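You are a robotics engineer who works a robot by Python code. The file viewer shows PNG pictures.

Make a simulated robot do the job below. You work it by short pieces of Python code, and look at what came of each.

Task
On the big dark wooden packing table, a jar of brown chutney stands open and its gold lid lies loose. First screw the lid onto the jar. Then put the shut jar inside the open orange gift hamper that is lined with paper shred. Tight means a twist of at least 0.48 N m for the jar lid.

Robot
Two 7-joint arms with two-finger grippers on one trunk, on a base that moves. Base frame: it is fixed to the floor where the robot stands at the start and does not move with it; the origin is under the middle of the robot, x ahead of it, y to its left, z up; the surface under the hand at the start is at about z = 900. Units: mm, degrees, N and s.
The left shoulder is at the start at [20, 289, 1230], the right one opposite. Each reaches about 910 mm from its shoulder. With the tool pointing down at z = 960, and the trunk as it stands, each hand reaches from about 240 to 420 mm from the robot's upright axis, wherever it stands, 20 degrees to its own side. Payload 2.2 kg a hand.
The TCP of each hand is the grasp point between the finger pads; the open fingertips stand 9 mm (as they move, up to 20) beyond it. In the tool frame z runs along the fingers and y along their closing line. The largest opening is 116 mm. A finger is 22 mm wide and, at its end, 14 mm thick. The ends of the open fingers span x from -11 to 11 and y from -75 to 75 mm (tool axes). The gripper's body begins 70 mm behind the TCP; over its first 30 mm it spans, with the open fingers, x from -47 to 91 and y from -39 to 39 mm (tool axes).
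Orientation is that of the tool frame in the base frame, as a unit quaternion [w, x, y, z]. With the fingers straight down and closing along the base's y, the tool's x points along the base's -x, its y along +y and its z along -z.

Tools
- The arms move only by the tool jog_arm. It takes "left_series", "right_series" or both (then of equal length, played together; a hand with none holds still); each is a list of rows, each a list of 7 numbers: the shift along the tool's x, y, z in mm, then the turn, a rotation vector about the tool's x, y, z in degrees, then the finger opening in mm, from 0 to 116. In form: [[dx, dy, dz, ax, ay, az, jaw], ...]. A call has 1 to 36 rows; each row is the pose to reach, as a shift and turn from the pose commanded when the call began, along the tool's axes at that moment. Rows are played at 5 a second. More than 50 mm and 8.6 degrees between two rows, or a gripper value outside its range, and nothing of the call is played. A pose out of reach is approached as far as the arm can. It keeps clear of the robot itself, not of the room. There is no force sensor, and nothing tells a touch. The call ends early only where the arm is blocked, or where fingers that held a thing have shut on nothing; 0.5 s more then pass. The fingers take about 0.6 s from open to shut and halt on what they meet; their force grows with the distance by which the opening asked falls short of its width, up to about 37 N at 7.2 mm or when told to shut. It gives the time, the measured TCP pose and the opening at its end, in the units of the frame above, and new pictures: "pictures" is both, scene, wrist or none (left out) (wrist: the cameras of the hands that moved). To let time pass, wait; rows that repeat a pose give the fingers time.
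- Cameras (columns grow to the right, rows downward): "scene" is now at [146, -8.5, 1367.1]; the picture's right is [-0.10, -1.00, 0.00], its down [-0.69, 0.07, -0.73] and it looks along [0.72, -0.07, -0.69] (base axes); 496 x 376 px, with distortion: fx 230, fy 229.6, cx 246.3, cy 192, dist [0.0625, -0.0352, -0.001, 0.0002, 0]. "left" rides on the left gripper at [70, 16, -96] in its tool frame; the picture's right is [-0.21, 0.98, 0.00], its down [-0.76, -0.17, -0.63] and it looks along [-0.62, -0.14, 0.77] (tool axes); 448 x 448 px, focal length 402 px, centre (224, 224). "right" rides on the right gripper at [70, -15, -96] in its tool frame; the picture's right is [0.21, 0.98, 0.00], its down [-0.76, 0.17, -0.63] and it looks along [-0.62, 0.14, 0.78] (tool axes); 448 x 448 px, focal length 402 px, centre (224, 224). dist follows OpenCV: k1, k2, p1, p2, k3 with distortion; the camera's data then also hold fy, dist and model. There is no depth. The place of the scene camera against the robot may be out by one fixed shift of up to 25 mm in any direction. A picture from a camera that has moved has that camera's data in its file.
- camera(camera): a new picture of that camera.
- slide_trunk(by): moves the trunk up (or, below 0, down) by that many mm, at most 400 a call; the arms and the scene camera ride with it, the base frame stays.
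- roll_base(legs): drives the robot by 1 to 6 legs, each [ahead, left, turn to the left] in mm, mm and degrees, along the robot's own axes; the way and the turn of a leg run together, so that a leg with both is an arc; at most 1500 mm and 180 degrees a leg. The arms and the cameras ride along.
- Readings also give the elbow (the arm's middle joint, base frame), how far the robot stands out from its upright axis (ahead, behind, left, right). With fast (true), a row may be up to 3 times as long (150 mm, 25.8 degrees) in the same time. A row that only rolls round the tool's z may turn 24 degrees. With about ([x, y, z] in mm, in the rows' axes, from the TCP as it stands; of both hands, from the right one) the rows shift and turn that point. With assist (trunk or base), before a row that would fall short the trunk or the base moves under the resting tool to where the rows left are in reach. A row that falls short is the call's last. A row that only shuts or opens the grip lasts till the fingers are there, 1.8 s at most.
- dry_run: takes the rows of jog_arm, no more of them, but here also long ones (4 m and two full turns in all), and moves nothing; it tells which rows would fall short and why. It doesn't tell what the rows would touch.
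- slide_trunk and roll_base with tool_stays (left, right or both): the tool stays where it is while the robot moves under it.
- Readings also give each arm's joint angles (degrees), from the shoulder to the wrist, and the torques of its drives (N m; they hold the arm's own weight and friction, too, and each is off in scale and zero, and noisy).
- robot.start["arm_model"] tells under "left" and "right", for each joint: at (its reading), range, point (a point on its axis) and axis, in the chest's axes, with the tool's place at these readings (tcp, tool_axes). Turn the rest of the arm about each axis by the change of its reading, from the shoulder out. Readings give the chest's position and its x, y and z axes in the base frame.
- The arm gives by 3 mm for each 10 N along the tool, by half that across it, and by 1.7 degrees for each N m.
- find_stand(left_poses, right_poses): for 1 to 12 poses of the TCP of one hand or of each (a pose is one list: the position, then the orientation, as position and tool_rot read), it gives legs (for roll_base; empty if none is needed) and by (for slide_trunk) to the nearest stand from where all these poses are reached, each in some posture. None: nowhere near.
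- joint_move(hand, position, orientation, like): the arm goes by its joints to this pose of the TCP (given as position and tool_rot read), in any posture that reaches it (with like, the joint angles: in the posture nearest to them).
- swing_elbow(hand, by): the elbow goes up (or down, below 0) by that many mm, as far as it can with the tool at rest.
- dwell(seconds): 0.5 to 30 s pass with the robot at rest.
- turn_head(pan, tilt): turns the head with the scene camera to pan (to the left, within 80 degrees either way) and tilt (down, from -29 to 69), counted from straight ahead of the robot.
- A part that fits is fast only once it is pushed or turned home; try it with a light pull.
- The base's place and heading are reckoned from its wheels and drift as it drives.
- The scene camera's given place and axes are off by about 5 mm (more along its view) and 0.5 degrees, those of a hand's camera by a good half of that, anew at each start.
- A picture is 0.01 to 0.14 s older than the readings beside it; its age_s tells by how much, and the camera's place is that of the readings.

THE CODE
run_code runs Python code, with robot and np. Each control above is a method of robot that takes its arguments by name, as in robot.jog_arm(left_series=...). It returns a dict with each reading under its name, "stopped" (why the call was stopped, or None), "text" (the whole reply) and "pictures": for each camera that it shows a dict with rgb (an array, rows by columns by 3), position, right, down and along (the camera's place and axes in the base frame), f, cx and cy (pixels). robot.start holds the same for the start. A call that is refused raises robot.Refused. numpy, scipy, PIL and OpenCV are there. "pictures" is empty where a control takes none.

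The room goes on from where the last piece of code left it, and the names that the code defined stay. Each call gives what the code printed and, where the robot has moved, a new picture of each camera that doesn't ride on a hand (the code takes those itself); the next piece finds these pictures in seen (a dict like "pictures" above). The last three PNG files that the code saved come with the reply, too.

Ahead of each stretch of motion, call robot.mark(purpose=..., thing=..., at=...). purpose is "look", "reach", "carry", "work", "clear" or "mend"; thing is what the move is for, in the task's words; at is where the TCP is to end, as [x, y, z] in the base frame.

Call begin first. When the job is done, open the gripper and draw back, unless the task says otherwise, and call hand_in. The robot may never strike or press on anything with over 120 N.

Request:
begin()

```text
The code runs in /workdir/runs/start0.
t: 0.0
left_position: [487.0, 314.4, 1284.3]
left_tool_rot: [0.0, 0.0, 1.0, 0.0]
left_grip_width: 114.5
left_joint angles: [160.5, 21.3, 19.8, 91.8, -26.6, -76.7, 19.6]
left_joint torques: [15.55, -4.4, 4.61, -7.17, -0.06, -0.01, -0.03]
left_elbow: [163.6, 412.0, 1543.1]
right_position: [462.5, -100.3, 1316.2]
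right_tool_rot: [0.0, 0.0, 1.0, 0.0]
right_grip_width: 114.3
right_joint angles: [158.9, 2.2, 33.7, 84.8, -13.6, -78.7, 34.0]
right_joint torques: [15.09, 5.81, 0.48, -7.34, -0.1, -0.38, 0.02]
right_elbow: [175.2, -282.5, 1557.6]
trunk travel left (down, up): [-374.0, 116.0]
robot x, y, heading: [-2.3, 2.1, 0.0]
stands out: [536.0, 278.0, 488.0, 357.0]
chest position: [4.6, 1.2, 1229.5]
chest axes: [[1.0, 0.0, -0.0035], [0.0, 1.0, -0.0013], [0.0035, 0.0013, 1.0]]
head pan, tilt: [-5.7, 43.3]
at 0 s; pictures: scene
```

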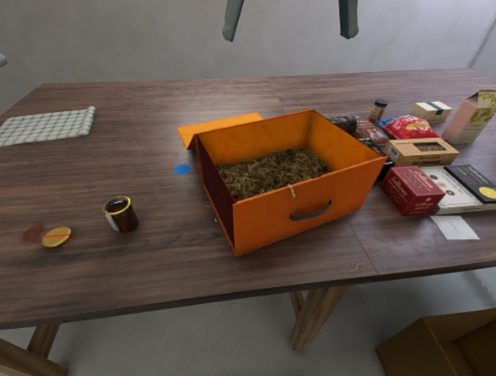

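```python
from PIL import Image
import cv2, json
print({k:v for k,v in robot.start.items() if k not in ('pictures','text')})
P={}
for c in ('scene','left','right'):
    r=robot.camera(camera=c)
    p=r['pictures'][c]; P[c]=p
    print(c,{k:v for k,v in p.items() if k!='rgb'})
    im=Image.fromarray(p['rgb']); 
    s=3 if c=='scene' else 2
    im.resize((im.width*s,im.height*s),Image.LANCZOS).save(c+'.png')
```

```text
{'stopped': None, 't': 0.0, 'left_position': [487.0, 314.4, 1284.3], 'left_tool_rot': [0.0, 0.0, 1.0, 0.0], 'left_grip_width': 114.5, 'left_joint angles': [160.5, 21.3, 19.8, 91.8, -26.6, -76.7, 19.6], 'left_joint torques': [15.55, -4.4, 4.61, -7.17, -0.06, -0.01, -0.03], 'left_elbow': [163.6, 412.0, 1543.1], 'right_position': [462.5, -100.3, 1316.2], 'right_tool_rot': [0.0, 0.0, 1.0, 0.0], 'right_grip_width': 114.3, 'right_joint angles': [158.9, 2.2, 33.7, 84.8, -13.6, -78.7, 34.0], 'right_joint torques': [15.09, 5.81, 0.48, -7.34, -0.1, -0.38, 0.02], 'right_elbow': [175.2, -282.5, 1557.6], 'trunk travel left (down, up)': [-374.0, 116.0], 'robot x, y, heading': [-2.3, 2.1, 0.0], 'stands out': [536.0, 278.0, 488.0, 357.0], 'chest position': [4.6, 1.2, 1229.5], 'chest axes': [[1.0, 0.0, -0.0035], [0.0, 1.0, -0.0013], [0.0035, 0.0013, 1.0]], 'head pan, tilt': [-5.7, 43.3], 'arm_model': {'left': {'at': [160.47, 21.28, 19.75, 91.76, -26.62, -76.74, 19.55], 'range': [[-66.0, 170.0], [-23.0, 147.0], [-147.0, 147.0], [2.0, 144.0], [-164.0, 164.0], [-115.0, 115.0], [-172.0, 172.0]], 'point': [[15.6, 214.0, 1.4], [15.6, 287.0, 1.5], [49.3, 326.5, 97.5], [156.9, 408.8, 315.6], [266.3, 384.8, 318.9], [476.2, 310.4, 267.9], [476.6, 310.5, 212.9]], 'axis': [[0.0, -1.0, -0.0013], [-0.9436, -0.0004, 0.331], [-0.3084, -0.3618, -0.8797], [0.2058, 0.8775, -0.4331], [-0.9188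, 0.3256, 0.2231], [-0.3349, -0.9422, -0.0042], [-0.0074, -0.0018, 1.0]], 'slides': [False, False, False, False, False, False, False], 'tcp': [477.7, 310.8, 60.3], 'tool_axes': [[-1.0, 0.0003, -0.0074], [0.0003, 1.0, 0.0018], [0.0074, 0.0018, -1.0]]}, 'right': {'at': [158.91, 2.17, 33.72, 84.77, -13.57, -78.68, 34.04], 'range': [[-66.0, 170.0], [-23.0, 147.0], [-147.0, 147.0], [2.0, 144.0], [-164.0, 164.0], [-115.0, 115.0], [-172.0, 172.0]], 'point': [[15.6, -217.3, 0.8], [15.6, -290.2, 0.7], [54.6, -294.5, 102.7], [169.9, -287.1, 331.9], [266.2, -230.8, 341.3], [452.2, -105.3, 297.9], [452.5, -105.2, 242.9]], 'axis': [[0.0, -1.0, -0.0013], [0.9343, 0.0005, -0.3565], [0.3563, -0.039, 0.9336], [-0.5074, 0.8309, 0.2284], [0.8138, 0.5492, -0.1901], [0.5597, -0.8287, 0.0021], [0.0064, 0.0018, -1.0]], 'slides': [False, False, False, False, False, False, False], 'tcp': [453.5, -104.9, 90.3], 'tool_axes': [[-1.0, 0.0, -0.0064], [0.0, 1.0, 0.0018], [0.0064, 0.0018, -1.0]]}}}
scene {'position': array([ 146. ,   -8.5, 1367.1]), 'right': array([-0.0991, -0.9951,  0.0017]), 'down': array([-0.6851,  0.067 , -0.7253]), 'along': array([ 0.7216, -0.073 , -0.6884]), 'f': 230.0, 'cx': 246.3, 'cy': 192.0, 'fy': 229.6, 'dist': array([ 0.0625, -0.0352, -0.001 ,  0.0002,  0.    ]), 'model': 'radial', 'age_s': 0.121}
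left {'position': array([ 419. ,  331.6, 1379. ]), 'right': array([ 0.2145,  0.9767, -0.0015]), 'down': array([ 0.7563, -0.1651,  0.6331]), 'along': array([ 0.6182, -0.1369, -0.774 ]), 'f': 402.4, 'cx': 224.0, 'cy': 224.0, 'age_s': 0.119}
right {'position': array([ 392.5, -116.1, 1411.7]), 'right': array([-0.2157,  0.9765, -0.0017]), 'down': array([0.7574, 0.1683, 0.6309]), 'along': array([ 0.6163,  0.1348, -0.7758]), 'f': 402.4, 'cx': 224.0, 'cy': 224.0, 'age_s': 0.129}
at 0 s; pictures: scene.png, left.png, right.png
```

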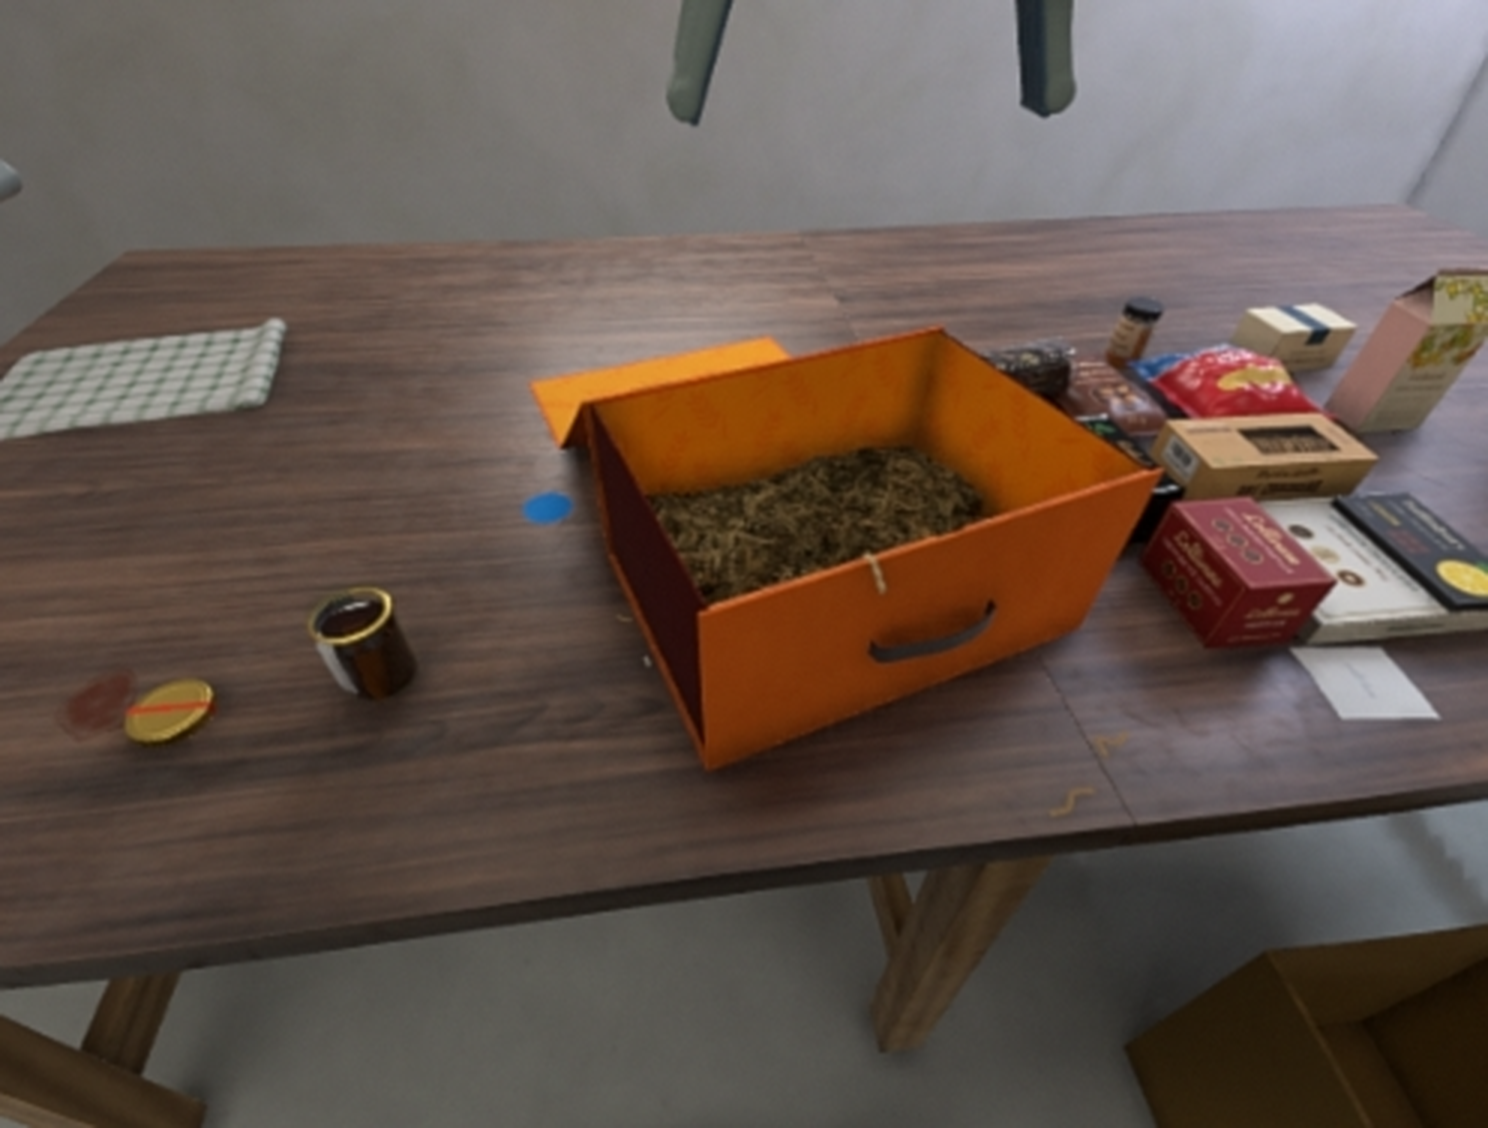

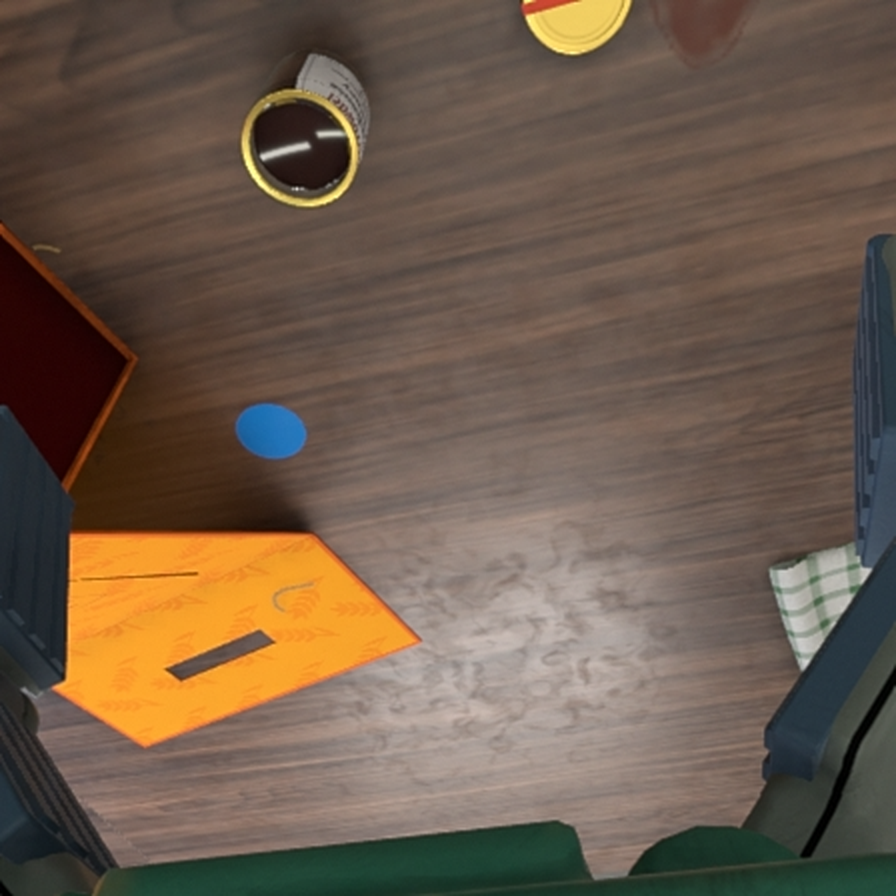

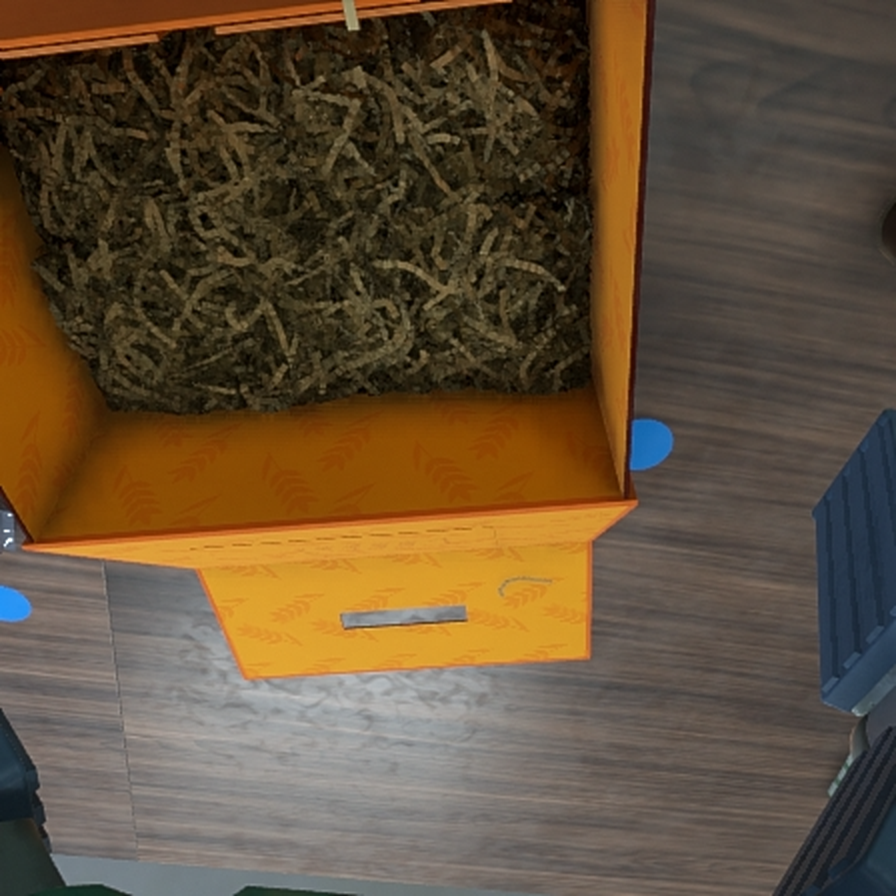

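```python
from scipy.spatial.transform import Rotation as Rot, Slerp
np.set_printoptions(precision=1,suppress=True,linewidth=160)
def ray(p,u,v):
    x=(u-p['cx'])/p['f']; y=(v-p['cy'])/p.get('fy',p['f'])
    if 'dist' in p:
        K=np.array([[p['f'],0,p['cx']],[0,p['fy'],p['cy']],[0,0,1.]])
        x,y=cv2.undistortPoints(np.array([[[u,v]]],float),K,np.array(p['dist'],float))[0,0]
    d=np.array(p['along'])+x*np.array(p['right'])+y*np.array(p['down'])
    return np.array(p['position'],float),d/np.linalg.norm(d)
def onz(p,u,v,z):
    o,d=ray(p,u,v); return o+d*(z-o[2])/d[2]
def proj(p,X):
    X=np.atleast_2d(X)-np.array(p['position'])
    Xc=np.stack([X@p['right'],X@p['down'],X@p['along']],1)
    K=np.array([[p['f'],0,p['cx']],[0,p.get('fy',p['f']),p['cy']],[0,0,1.]])
    return cv2.projectPoints(Xc.astype(float),np.zeros(3),np.zeros(3),K,np.array(p.get('dist',np.zeros(5)),float))[0][:,0]
def tri(*rs):
    A=np.zeros((3,3));b=np.zeros(3)
    for o,d in rs:
        M=np.eye(3)-np.outer(d,d);A+=M;b+=M@o
    X=np.linalg.solve(A,b)
    return X,[round(float(np.linalg.norm(np.cross(X-o,d))),1) for o,d in rs]
def crop(p,box,s,name):
    im=Image.fromarray(p['rgb']).crop(box); im.resize((im.width*s,im.height*s),Image.BICUBIC).save(name)
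S,L,R=P['scene'],P['left'],P['right']
s3=lambda u,v:((u+.5)/3-.5,(v+.5)/3-.5)
s2=lambda u,v:((u+.5)/2-.5,(v+.5)/2-.5)
print('dot',tri(ray(S,*s3(547,507)),ray(L,*s2(271,431))),tri(ray(L,*s2(271,431)),ray(R,*s2(643,445))))
print('jar top',tri(ray(S,*s3(351,615)),ray(L,*s2(300,148))))
print('hamper back-left',tri(ray(S,*s3(588,403)),ray(L,*s2(135,358)),ray(R,*s2(634,501))))
print('hamper back-right',tri(ray(S,*s3(940,328)),ray(R,*s2(25,546))))
print('flap',tri(ray(S,*s3(531,384)),ray(L,*s2(421,641)),ray(R,*s2(590,658))), tri(ray(L,*s2(421,641)),ray(R,*s2(590,658))))
for z in (900,910):
  print('lid',onz(S,*s3(170,709),z),onz(L,*s2(577,5),z))
for n,uv in dict(fl=(709,768),fr=(1078,628),e1=(0,965),e2=(700,875),e3=(1480,782),jb=(380,668)).items(): print(n,onz(S,*s3(*uv),900))
crop(S,(10,180,170,270),9,'a.png');crop(L,(100,0,340,120),6,'b.png')
```

```text
dot (array([736.3, 132.3, 925.3]), [2.1, 2.1]) (array([752.7, 122.6, 908.2]), [1.8, 1.8])
jar top (array([528.4, 237. , 994.4]), [4.1, 4.1])
hamper back-left (array([ 662.6,   79.4, 1044.1]), [34.9, 67.0, 34.3])
hamper back-right (array([ 800.5, -284.6, 1066.8]), [8.8, 8.8])
flap (array([1019.6,  175.2,  912.6]), [8.4, 5.0, 7.5]) (array([1026.4,  171.3,  906.5]), [4.0, 4.0])
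lid [526.7 410.7 900. ] [519.5 378.5 900. ]
lid [518.5 401.7 910. ] [517.4 377.5 910. ]
fl [428.1 -13.8 900. ]
fr [ 539.1 -354.9  900. ]
e1 [336.3 425.  900. ]
e2 [348.6  -2.5 900. ]
e3 [ 363.4 -578.   900. ]
jb [553.  258.1 900. ]
at 0 s; pictures: a.png, b.png
```

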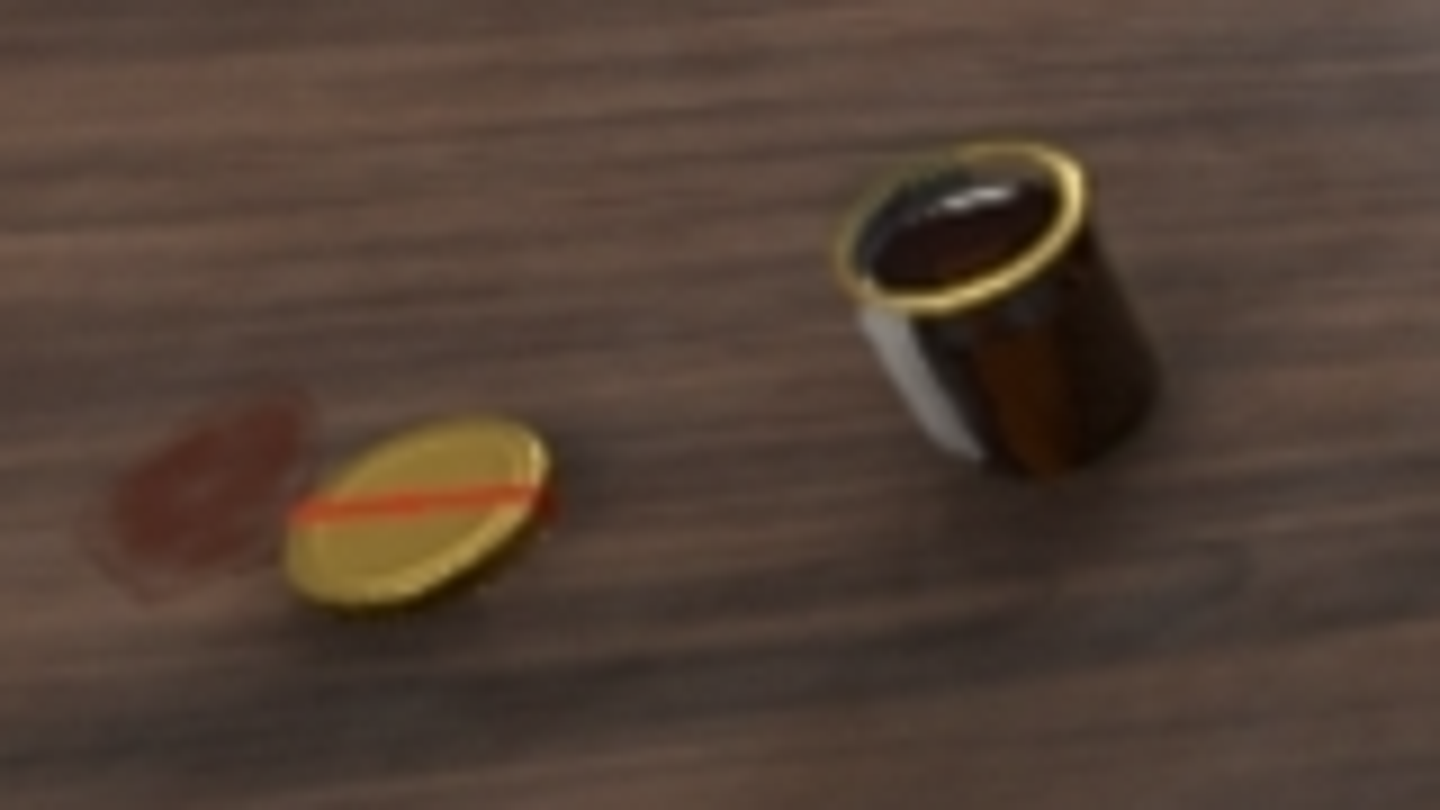

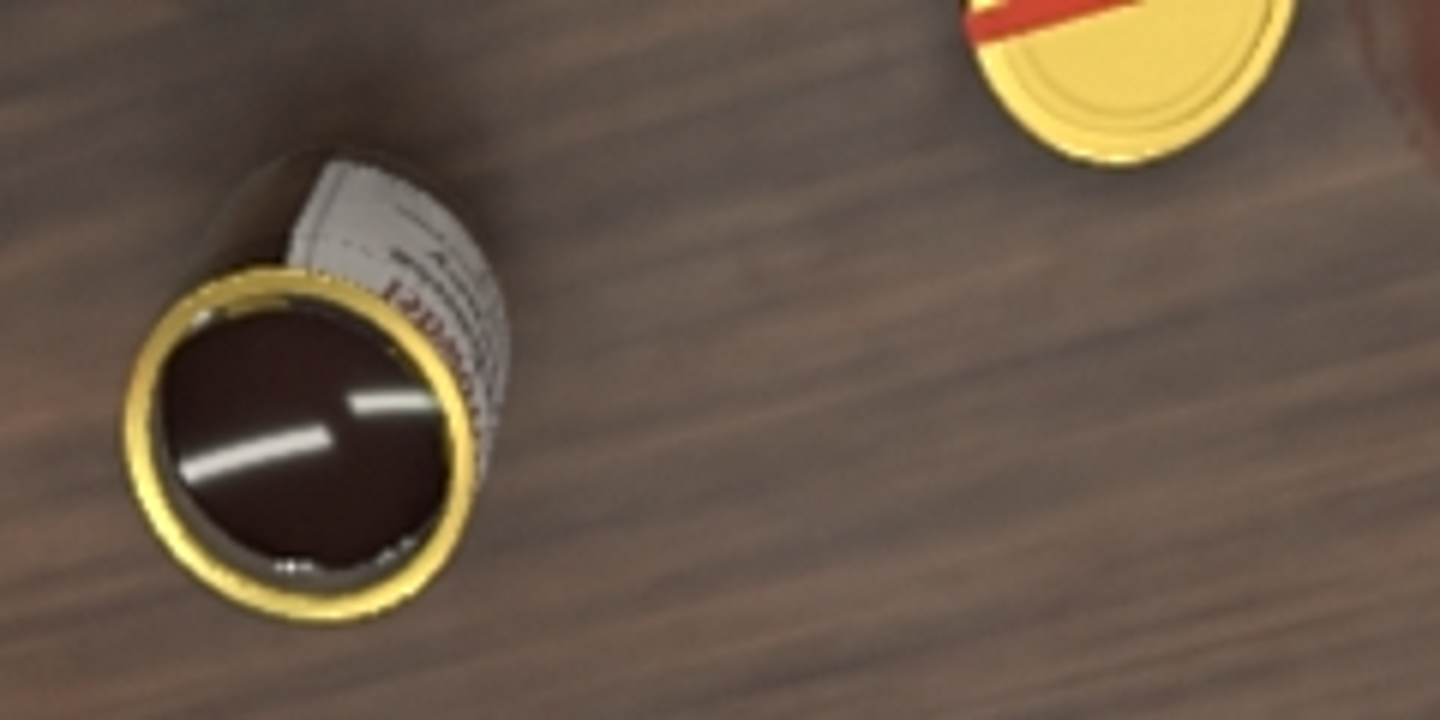

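```python
from scipy.optimize import least_squares
AM=robot.start['arm_model']
state=dict(robot.start)
def q2R(q): return Rot.from_quat([q[1],q[2],q[3],q[0]]).as_matrix()
def R2q(Rm):
    q=Rot.from_matrix(Rm).as_quat(); return [float(q[3]),float(q[0]),float(q[1]),float(q[2])]
def fk(h,q,chest=None):
    m=AM[h]; Rm=np.eye(3); t=np.zeros(3); pts=[]
    for i in range(7):
        a=np.array(m['axis'][i]);a=a/np.linalg.norm(a);p=np.array(m['point'][i])
        pts.append(Rm@p+t)
        Ri=Rot.from_rotvec(a*np.radians(q[i]-m['at'][i])).as_matrix()
        t=Rm@(p-Ri@p)+t; Rm=Rm@Ri
    c=np.array(state['chest position'] if chest is None else chest); C=np.array(state['chest axes']).T
    return c+C@(Rm@np.array(m['tcp'])+t), C@Rm@np.array(m['tool_axes']).T, c+np.array(pts)@C.T
def Rdown(yaw): return Rot.from_euler('z',yaw,degrees=True).as_matrix()@np.diag([-1.,1,-1])
def Rside(az,tilt):
    a,t=np.radians([az,tilt]); z=np.array([np.cos(a)*np.cos(t),np.sin(a)*np.cos(t),-np.sin(t)])
    x=np.array([np.cos(a)*np.sin(t),np.sin(a)*np.sin(t),np.cos(t)]); return np.stack([x,np.cross(z,x),z],1)
cmd={h:(np.array(state[h+'_position']),q2R(state[h+'_tool_rot'])) for h in('left','right')}
def row(h,p,Rm,jaw,frm=None):
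    p0,R0=frm or cmd[h]
    return [float(v) for v in list(R0.T@(np.array(p)-p0))+list(Rot.from_matrix(R0.T@Rm).as_rotvec(degrees=True))+[jaw]]
for h in cmd: print(fk(h,state[h+'_joint angles'])[0])
for yaw in (0,60,120,150,179):
    r=robot.dry_run(left_series=[row('left',[517,378,1000],Rdown(yaw),80),row('left',[517,378,921],Rdown(yaw),80),row('left',[530,232,1020],Rdown(yaw),80)])
    print(yaw,r['text'])
print(r.keys())
for az in (20,30,45):
    r=robot.dry_run(right_series=[row('right',[440,160,1150],Rside(az,30),100),row('right',[530,232,945],Rside(az,8),100)])
    print(az,r['text'])
    print(robot.find_stand(left_poses=[[517,378,921]+R2q(Rdown(150)),[530,232,990]+R2q(Rdown(0)),[570,-100,1020]+R2q(Rdown(0))],right_poses=[[530,232,945]+R2q(Rside(az,8))])['text'])
```

```text
[ 482.4  311.6 1287.9]
[ 458.4 -104.  1318.2]
0 every row is in reach
60 every row is in reach
120 every row is in reach
150 every row is in reach
179 every row is in reach
dict_keys(['stopped', 'text', 'every row is in reach', 'pictures'])
20 every row is in reach
legs: [[225.0, 0.0, 0.0], [0.0, 0.0, 15.0]]
by: 0.0
30 every row is in reach
legs: [[225.0, 0.0, 0.0]]
by: 100.0
45 every row is in reach
legs: [[150.0, 0.0, 0.0]]
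by: 100.0
at 0 s; pictures: scene
```

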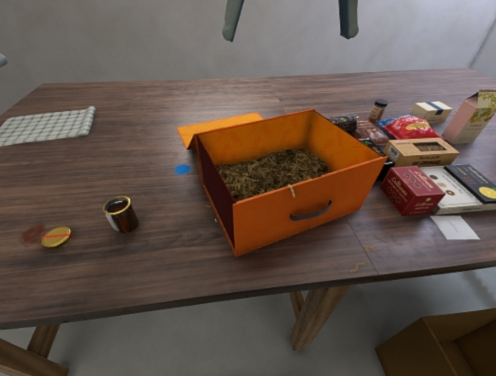

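```python
def ik(h,p,Rm,q0,chest=None,w=0.02):
    lo,hi=np.array(AM[h]['range']).T
    def f(q):
        pp,RR,_=fk(h,q,chest)
        return np.r_[pp-p,3*Rot.from_matrix(RR.T@Rm).as_rotvec(degrees=True),w*(q-q0)]
    s=least_squares(f,np.clip(q0,lo+.01,hi-.01),bounds=(lo,hi))
    return s.x,np.linalg.norm(s.fun[:6])
def track(h,poses,chest=None,n=8,q=None,frm=None):
    q=np.array(state[h+'_joint angles'] if q is None else q);p0,R0=frm or cmd[h]
    for p,Rm in poses:
        sl=Slerp([0,1],Rot.from_matrix([R0,Rm]))
        for s in np.linspace(0,1,n+1)[1:]:
            q,e=ik(h,p0+(np.array(p)-p0)*s,sl(s).as_matrix(),q,chest)
        pts=fk(h,q,chest)[2]
        print(h,np.array(p),'q',q,'err %.1f'%e,'elbow',pts[3],'wrist',pts[5])
        p0,R0=np.array(p,float),Rm
    return q
for az in(30,45):
    track('right',[([440,160,1150],Rside(az,30)),([530,232,945],Rside(az,8))])
track('left',[([517,378,1000],Rdown(130)),([517,378,921],Rdown(130)),([530,232,990],Rdown(130)),([530,232,990],Rdown(0)),([530,232,990],Rdown(-170)),([530,232,1200],Rdown(-100)),([560,-80,1200],Rdown(-30)),([560,-80,1020],Rdown(-30))])
for tgt in ([540,-60],[560,-80],[580,-100]):
    print(tgt,robot.dry_run(left_series=[row('left',[530,232,990],Rdown(0),80),row('left',[530,232,1180],Rdown(0),80),row('left',tgt+[1180],Rdown(0),80),row('left',tgt+[1000],Rdown(0),80)])['text'])
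for y0 in (130,140,150):
    rows=[row('left',[517,378,921],Rdown(y0),80),row('left',[530,232,990],Rdown(y0),80)]+[row('left',[530,232,990],Rdown(y),80) for y in (50,-50,-150,-170,-180,-190,-200,-210)]
    print(y0,robot.dry_run(left_series=rows)['text'])
# hamper from the hand cameras
for z in (1050,1060):
  print(z,'L corner',onz(L,*s2(135,358),z),'R bl',onz(R,*s2(634,501),z),'R br',onz(R,*s2(25,546),z),'R left wall',onz(R,*s2(652,0),z),'R front',onz(R,*s2(0,57),z),onz(R,*s2(510,0),z))
print(tri(ray(L,*s2(135,358)),ray(R,*s2(634,501))),tri(ray(S,*s3(588,403)),ray(R,*s2(634,501))),tri(ray(S,*s3(588,403)),ray(L,*s2(135,358))))
for z in (1050,1060):print([onz(S,*s3(*uv),z) for uv in ((703,610),(1160,470),(940,328),(588,403))])
```

```text
right [ 440  160 1150] q [138.9 -13.6  58.9 111.5  48.8  48.3 127.4] err 0.0 elbow [ 261.  -177.7 1481.8] wrist [ 284.3   70.1 1253.8]
right [530 232 945] q [ 87.5 -23.   46.1  75.4  -0.6  66.5 132.5] err 0.0 elbow [ 345.3 -126.1 1194.6] wrist [352.  129.2 973.9]
right [ 440  160 1150] q [129.   -2.8  61.8 113.7  36.5  41.8 114.7] err 0.0 elbow [ 311.1 -243.9 1447. ] wrist [ 312.9   32.9 1253.8]
right [530 232 945] q [ 85.4 -14.   50.2  78.2 -19.3  52.5 133.6] err 0.0 elbow [ 365.  -177.9 1182.6] wrist [384.6  86.6 973.9]
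left [ 517  378 1000] q [133.9   2.8 -11.4  98.4  10.6 -36.3 111.5] err 0.0 elbow [ 303.2  312.4 1460.4] wrist [ 517.   378.  1207.6]
left [517 378 921] q [124.2   4.5  -9.6  96.1  11.3 -28.7 110.9] err 0.0 elbow [ 337.3  322.2 1408.8] wrist [ 517.   378.  1128.6]
left [530 232 990] q [132.4 -11.8  -2.7  96.3  16.7 -37.  123.5] err 0.0 elbow [ 304.5  215.2 1448.1] wrist [ 530.   232.  1197.6]
left [530 232 990] q [129.4   9.8  18.8  96.3 -32.7 -40.4  31. ] err 0.0 elbow [ 317.5  339.9 1436.5] wrist [ 530.   232.  1197.6]
left [530 232 990] q [ 117.2   28.6   44.6   96.3  -66.1  -58.6 -118.7] err 0.0 elbow [ 324.   443.  1361.8] wrist [ 530.   232.  1197.6]
left [ 530  232 1200] q [139.9  24.2  41.2  89.2 -43.2 -74.4 -61.9] err 0.0 elbow [ 257.3  418.7 1476. ] wrist [ 530.   232.  1407.6]
left [ 560  -80 1200] q [126.7 -21.7  38.3  41.4 -18.9 -84.8  11.4] err 0.0 elbow [ 300.2  135.3 1408.7] wrist [ 560.   -80.  1407.6]
left [ 560  -80 1020] q [115.8 -22.7  32.7  53.5 -22.7 -63.8  14.7] err 0.0 elbow [ 328.1  132.2 1350.3] wrist [ 560.   -80.  1227.6]
[540, -60] left hand would fall short: row 3 (row 3: the arm would meet the robot's body; short by 12.0 mm and 0.0 degrees; another posture of the arm reaches the last pose; with assist the robot looks for a place from which the rows are in reach)
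[560, -80] every row is in reach
[580, -100] left hand would fall short: row 3, 4 (row 3: the arm would meet the robot's body; short by 12.0 mm and 0.0 degrees; another posture of the arm reaches the last pose; with assist the robot looks for a place from which the rows are in reach)
130 every row is in reach
140 every row is in reach
150 every row is in reach
1050 L corner [ 594.1  137.3 1050. ] R bl [ 695.6   66.4 1050. ] R br [ 817.9 -301.8 1050. ] R left wall [ 437.3  -23.8 1050. ] R front [ 515.6 -280.4 1050. ] [ 449.5  -79.  1050. ]
1060 L corner [ 588.8  143.2 1060. ] R bl [ 687.2   61.3 1060. ] R br [ 806.2 -296.7 1060. ] R left wall [ 436.1  -26.3 1060. ] R front [ 512.2 -275.8 1060. ] [ 447.9  -80.  1060. ]
(array([ 670.1,   85.2, 1007.1]), [48.5, 48.5]) (array([ 686.1,   63.6, 1064.9]), [4.4, 4.4]) (array([ 626.2,   93.3, 1059.4]), [48.6, 48.6])
[array([ 450.3,  -15.8, 1050. ]), array([ 567.2, -380.8, 1050. ]), array([ 839. , -290.8, 1050. ]), array([ 718.5,   71.4, 1050. ])]
[array([ 440.7,  -15.5, 1060. ]), array([ 553.9, -369.1, 1060. ]), array([ 817.1, -281.9, 1060. ]), array([ 700.4,   68.9, 1060. ])]
at 0 s; pictures: scene
```

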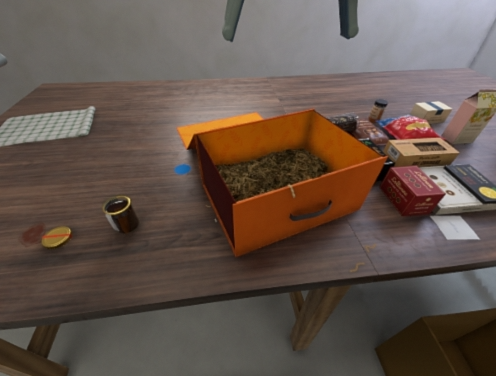

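```python
from scipy.interpolate import CubicSpline, PchipInterpolator
from scipy.special import comb
jaw={'left':115.,'right':115.}
def ease(n,a=0.22):
    t=np.linspace(0,1,n+1)[1:]; v=1/(1-a)
    return np.where(t<a,v*t*t/(2*a),np.where(t>1-a,1-v*(1-t)**2/(2*a),v*(t-a/2)))
def path(h,ctrl,R1,j1,n,a=0.22,rfun=None):
    p0,R0=cmd[h]; C=np.array([p0]+[np.array(c,float) for c in ctrl]); k=len(C)-1
    u=np.linspace(0,1,400); B=sum(comb(k,i)*(u**i*(1-u)**(k-i))[:,None]*C[i] for i in range(k+1))
    Ls=np.r_[0,np.cumsum(np.linalg.norm(np.diff(B,axis=0),axis=1)+1e-9)];Ls/=Ls[-1]
    sl=Slerp([0,1],Rot.from_matrix([R0,R1])); out=[]
    for s in np.clip(ease(n,a),0,1):
        out.append((np.array([np.interp(s,Ls,B[:,i]) for i in range(3)]),rfun(s) if rfun else sl(s).as_matrix(),jaw[h]+(j1-jaw[h])*s))
    return out
def ser(**paths): return {h+'_series':[row(h,*w) for w in pa] for h,pa in paths.items()}
def show(r):
    print('t',r['t'],'stopped',r['stopped'],'chest',r.get('chest position'))
    for h in('left','right'):
        e=Rot.from_matrix(q2R(r[h+'_tool_rot'])@cmd[h][1].T).as_rotvec(degrees=True)
        print(h,r[h+'_position'],'d',np.array(r[h+'_position'])-cmd[h][0],'rot err',np.round(e,2).tolist(),'grip',r[h+'_grip_width'],'q',r[h+'_joint angles'],'tau',r[h+'_joint torques'],'elbow',r[h+'_elbow'])
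def go(pictures=None,**paths):
    kw=ser(**paths)
    if pictures: kw['pictures']=pictures
    r=robot.jog_arm(**kw); state.update(r)
    for h,pa in paths.items():
        cmd[h]=(pa[-1][0],pa[-1][1]); jaw[h]=pa[-1][2]
    show(r)
    if r['stopped'] or 'short' in r['text']: print(r['text'])
    return r
def snap(c,s=2,name=None):
    p=robot.camera(camera=c)['pictures'][c]
    im=Image.fromarray(p['rgb']); im.resize((im.width*s,im.height*s),Image.LANCZOS).save(name or c+'.png'); return p
AZ,TILT=28,8
RR=Rside(AZ,TILT)
pre=np.array([530,232,945.])-85*RR[:,2]+[0,0,35]
n=28
pl=path('left',[[515,385,1220],[517,378,1000]],Rdown(150),85,n)
pr=path('right',[[430,60,1290],[420,170,1150],pre],RR,100,n)
print(pre,robot.dry_run(**ser(left=pl,right=pr))['text'])
track('right',[(w[0],w[1]) for w in pr[1::2]],n=2);
```

```text
[455.7 192.5 991.8] every row is in reach
right [ 461.1  -93.5 1315. ] q [158.    1.6  33.9  83.9 -12.1 -78.1  35.7] err 0.0 elbow [ 181.  -281.8 1558.6] wrist [ 462.5  -99.1 1522.5]
right [ 457.2  -73.4 1310.6] q [157.7   1.6  34.4  84.6  -8.  -75.3  40.6] err 0.0 elbow [ 182.5 -281.4 1557.8] wrist [ 461.3  -95.8 1517. ]
right [ 451.   -40.4 1300.4] q [157.4   1.7  35.2  87.2  -1.5 -68.7  48.2] err 0.0 elbow [ 183.7 -281.9 1557.2] wrist [ 456.4  -90.9 1501.7]
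right [ 444.5   -1.5 1283.1] q [157.1   2.   36.2  92.4   6.2 -57.3  56.1] err 0.0 elbow [ 185.3 -283.4 1556.5] wrist [ 445.2  -84.9 1473.2]
right [ 439.2   34.9 1260.6] q [156.    2.5  38.   98.8  13.8 -43.2  61.9] err 0.0 elbow [ 191.  -285.6 1553.5] wrist [ 428.8  -77.6 1434.8]
right [ 435.5   68.4 1233.7] q [152.7   3.5  41.4 105.6  21.4 -26.3  65.4] err 0.0 elbow [ 208.1 -290.4 1543.9] wrist [ 408.2  -67.7 1388. ]
right [ 433.5   98.4 1202.7] q [144.9   5.8  47.9 111.6  26.8  -6.4  67.3] err 0.0 elbow [ 246.9 -302.8 1516.7] wrist [ 384.6  -54.1 1334.8]
right [ 433.3  124.7 1168.5] q [131.3   8.3  57.1 115.8  24.8  16.2  71.5] err 0.0 elbow [ 305.  -315.9 1457.9] wrist [ 359.6  -36.1 1277.2]
right [ 434.9  147.  1131.6] q [116.8   7.2  63.5 117.3  16.4  36.9  79.6] err 0.0 elbow [ 352.1 -307.2 1382.3] wrist [ 334.7  -13.3 1217.3]
right [ 438.5  165.3 1092.7] q [104.1   3.3  65.9 115.5   7.3  54.3  88.3] err 0.0 elbow [ 377.4 -281.2 1306.8] wrist [ 311.7   14.1 1157.3]
right [ 444.   179.4 1052.3] q [ 92.7  -1.7  66.2 110.5  -0.9  68.1  96.7] err 0.0 elbow [ 383.4 -249.7 1235.2] wrist [ 292.5   45.5 1099.2]
right [ 450.   187.8 1018.9] q [ 84.3  -5.7  65.9 104.3  -6.5  76.6 103.5] err 0.0 elbow [ 376.5 -224.4 1181.8] wrist [ 280.6   73.1 1054.4]
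right [454.2 191.5 998.6] q [ 79.4  -8.   65.7  99.7  -9.4  80.7 107.7] err 0.0 elbow [ 368.3 -209.9 1152.4] wrist [ 275.5   90.2 1028.9]
right [455.7 192.5 991.8] q [ 77.9  -8.8  65.7  98.1 -10.3  81.9 109.1] err 0.0 elbow [ 364.9 -205.2 1143.1] wrist [ 274.2   95.9 1020.7]
at 0 s; pictures: scene
```

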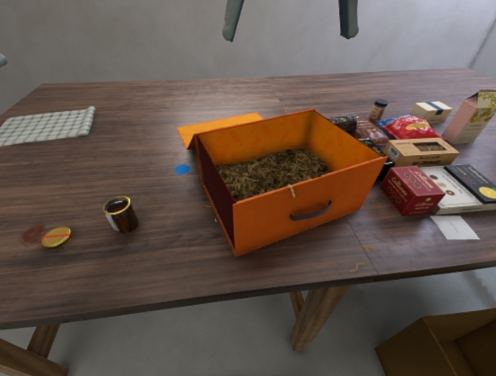

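```python
robot.mark(purpose='look',thing='jar of brown chutney and its gold lid',at=[487,314,1284])
r=robot.turn_head(pan=18,tilt=42); S1=r['pictures']['scene']
robot.mark(purpose='reach',thing='gold lid and jar of brown chutney',at=[517,378,1000])
r=go(left=pl,right=pr)
S2=snap('scene',3);L2=snap('left');R2=snap('right')
```

```text
t 8.0 stopped None chest [6.1, 2.0, 1229.6]
left [517.0, 376.6, 1001.2] d [ 0.  -1.4  1.2] rot err [0.17, 0.19, -0.13] grip 84.4 q [134.4, -0.1, -13.5, 99.5, 15.8, -36.8, 127.6] tau [21.12, -2.32, -1.05, -5.28, -0.1, -0.07, -0.01] elbow [301.4, 295.1, 1463.9]
right [453.5, 189.6, 993.8] d [-2.2 -2.9  2. ] rot err [-0.38, 0.18, 0.07] grip 98.4 q [74.4, -6.6, 69.1, 100.1, -13.0, 82.1, 104.1] tau [17.5, -1.26, 7.66, 3.01, -1.4, -0.07, 0.08] elbow [362.8, -219.9, 1123.5]
at 8 s; pictures: scene, scene.png, left.png, right.png
```

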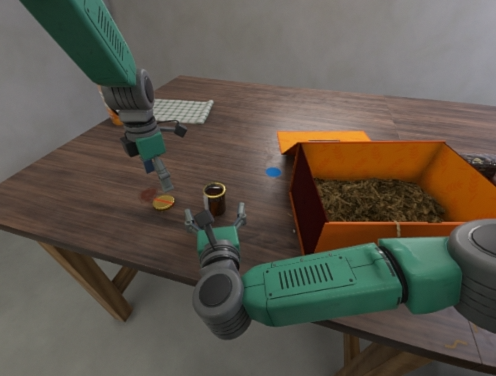

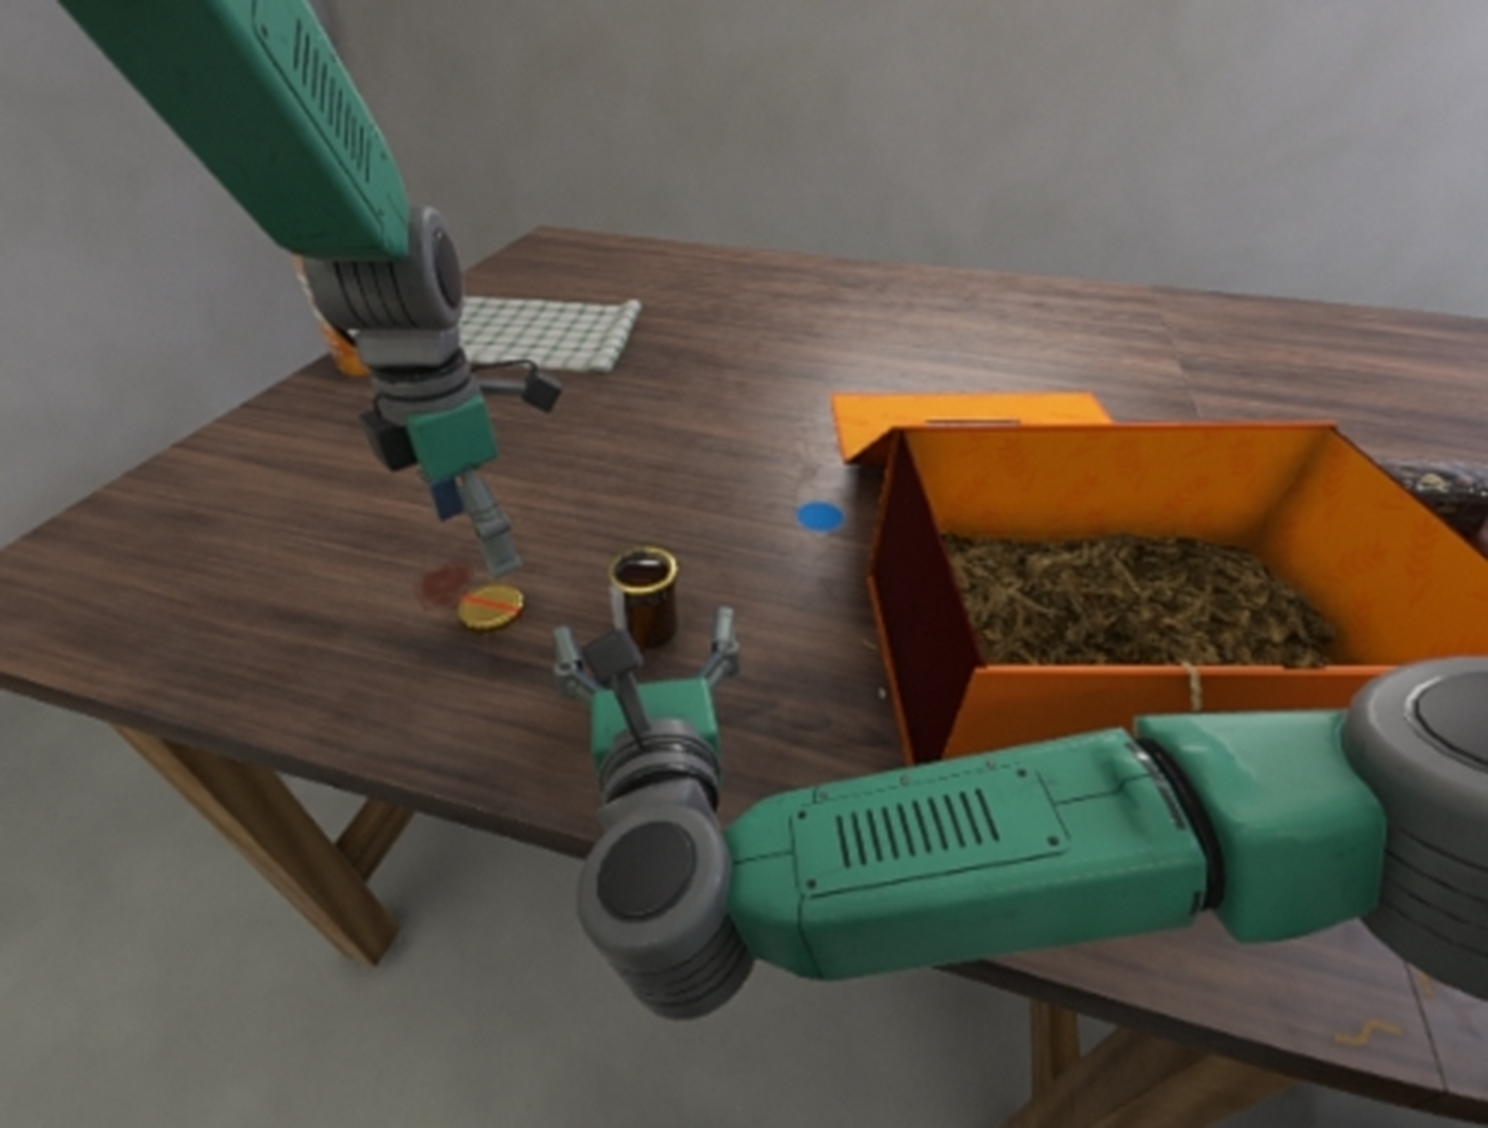

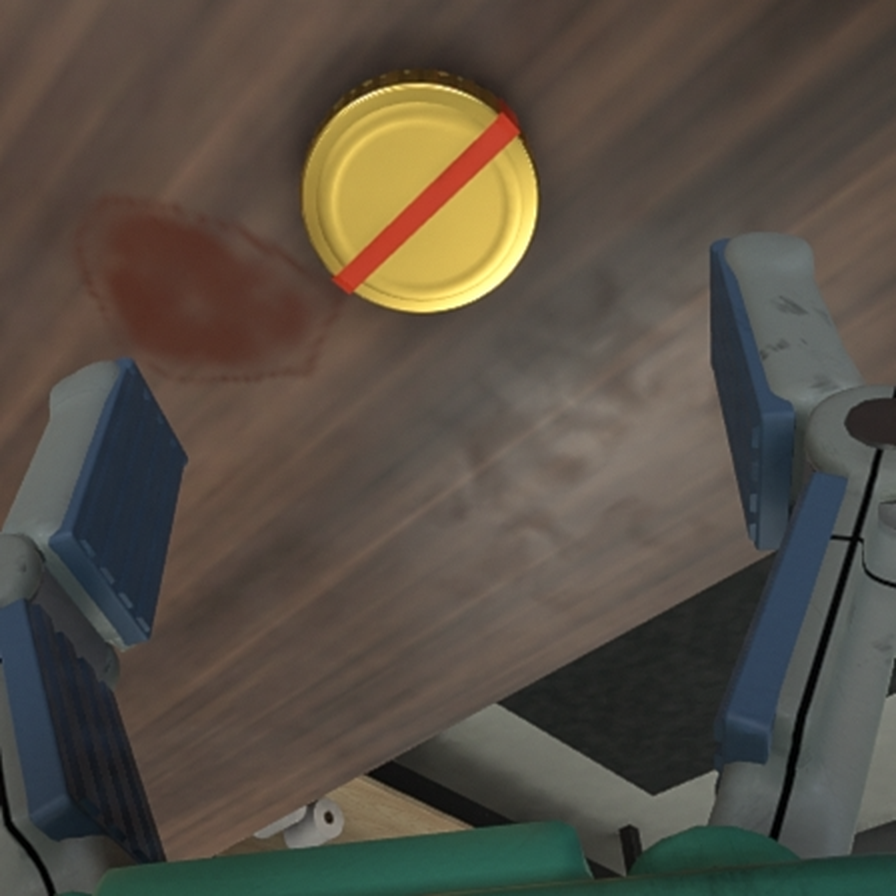

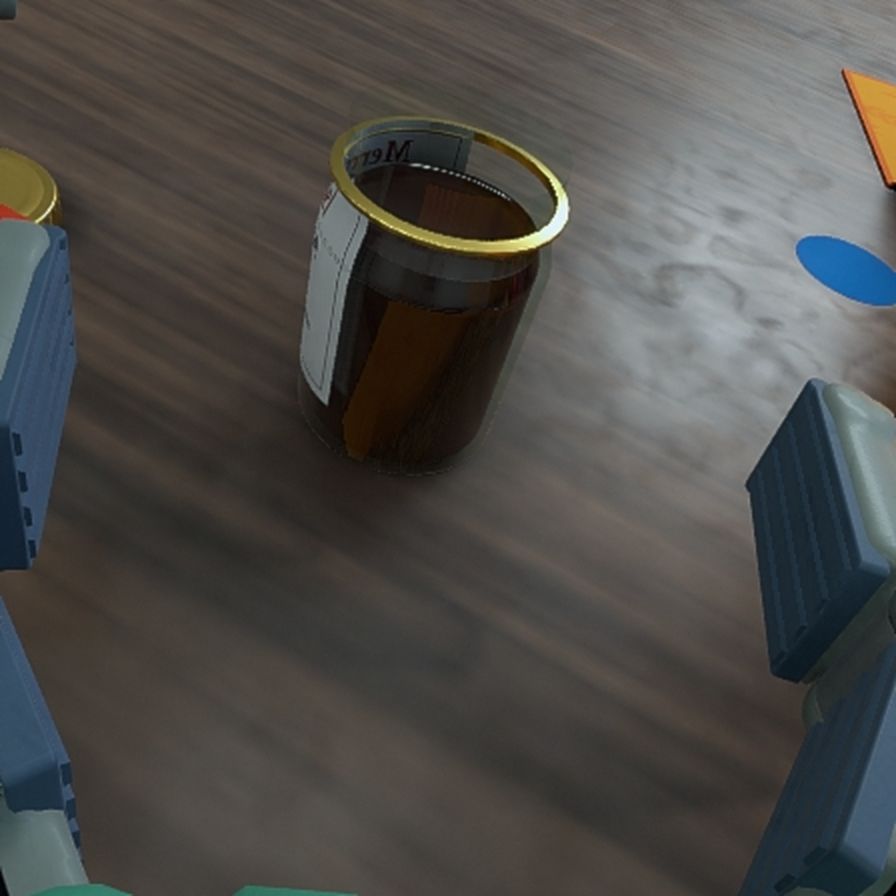

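```python
def avg(c,n=6):
    ps=[robot.camera(camera=c)['pictures'][c] for _ in range(n)]
    p=dict(ps[-1]); p['rgb']=np.mean([q['rgb'] for q in ps],0).round().astype(np.uint8); return p
def crope(p,box,s,name,g=1.0,lo=0,hi=255):
    a=np.clip((p['rgb'].astype(float)-lo)/(hi-lo),0,1)**g*255
    im=Image.fromarray(a.astype(np.uint8)).crop(box); im.resize((im.width*s,im.height*s),Image.BICUBIC).save(name)
R2=avg('right');L2=avg('left')
for p in (R2,L2,S2): print({k:np.array(v).tolist() for k,v in p.items() if k!='rgb'})
crope(R2,(130,20,310,250),6,'a.png',0.8,10,160)
crope(L2,(135,20,285,170),8,'b.png',0.7)
```

```text
{'position': [371.3, 165.2, 1076.5], 'right': [0.4899, -0.8444, 0.2165], 'down': [-0.5683, -0.4978, -0.6552], 'along': [0.6611, 0.198, -0.7237], 'f': 402.4, 'cx': 224.0, 'cy': 224.0, 'age_s': 0.124}
{'position': [572.0, 331.5, 1096.5], 'right': [-0.6747, -0.7381, 0.0027], 'down': [-0.5695, 0.5229, 0.6343], 'along': [-0.4695, 0.4264, -0.7731], 'f': 402.4, 'cx': 224.0, 'cy': 224.0, 'age_s': 0.115}
{'position': [143.9, 35.2, 1370.0], 'right': [0.3085, -0.9512, 0.0007], 'down': [-0.6384, -0.2076, -0.7412], 'along': [0.7052, 0.2282, -0.6713], 'f': 230.0, 'cx': 246.3, 'cy': 192.0, 'fy': 229.6, 'dist': [0.0625, -0.0352, -0.001, 0.0002, 0.0], 'model': 'radial', 'age_s': 0.117}
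at 8 s; pictures: a.png, b.png
```

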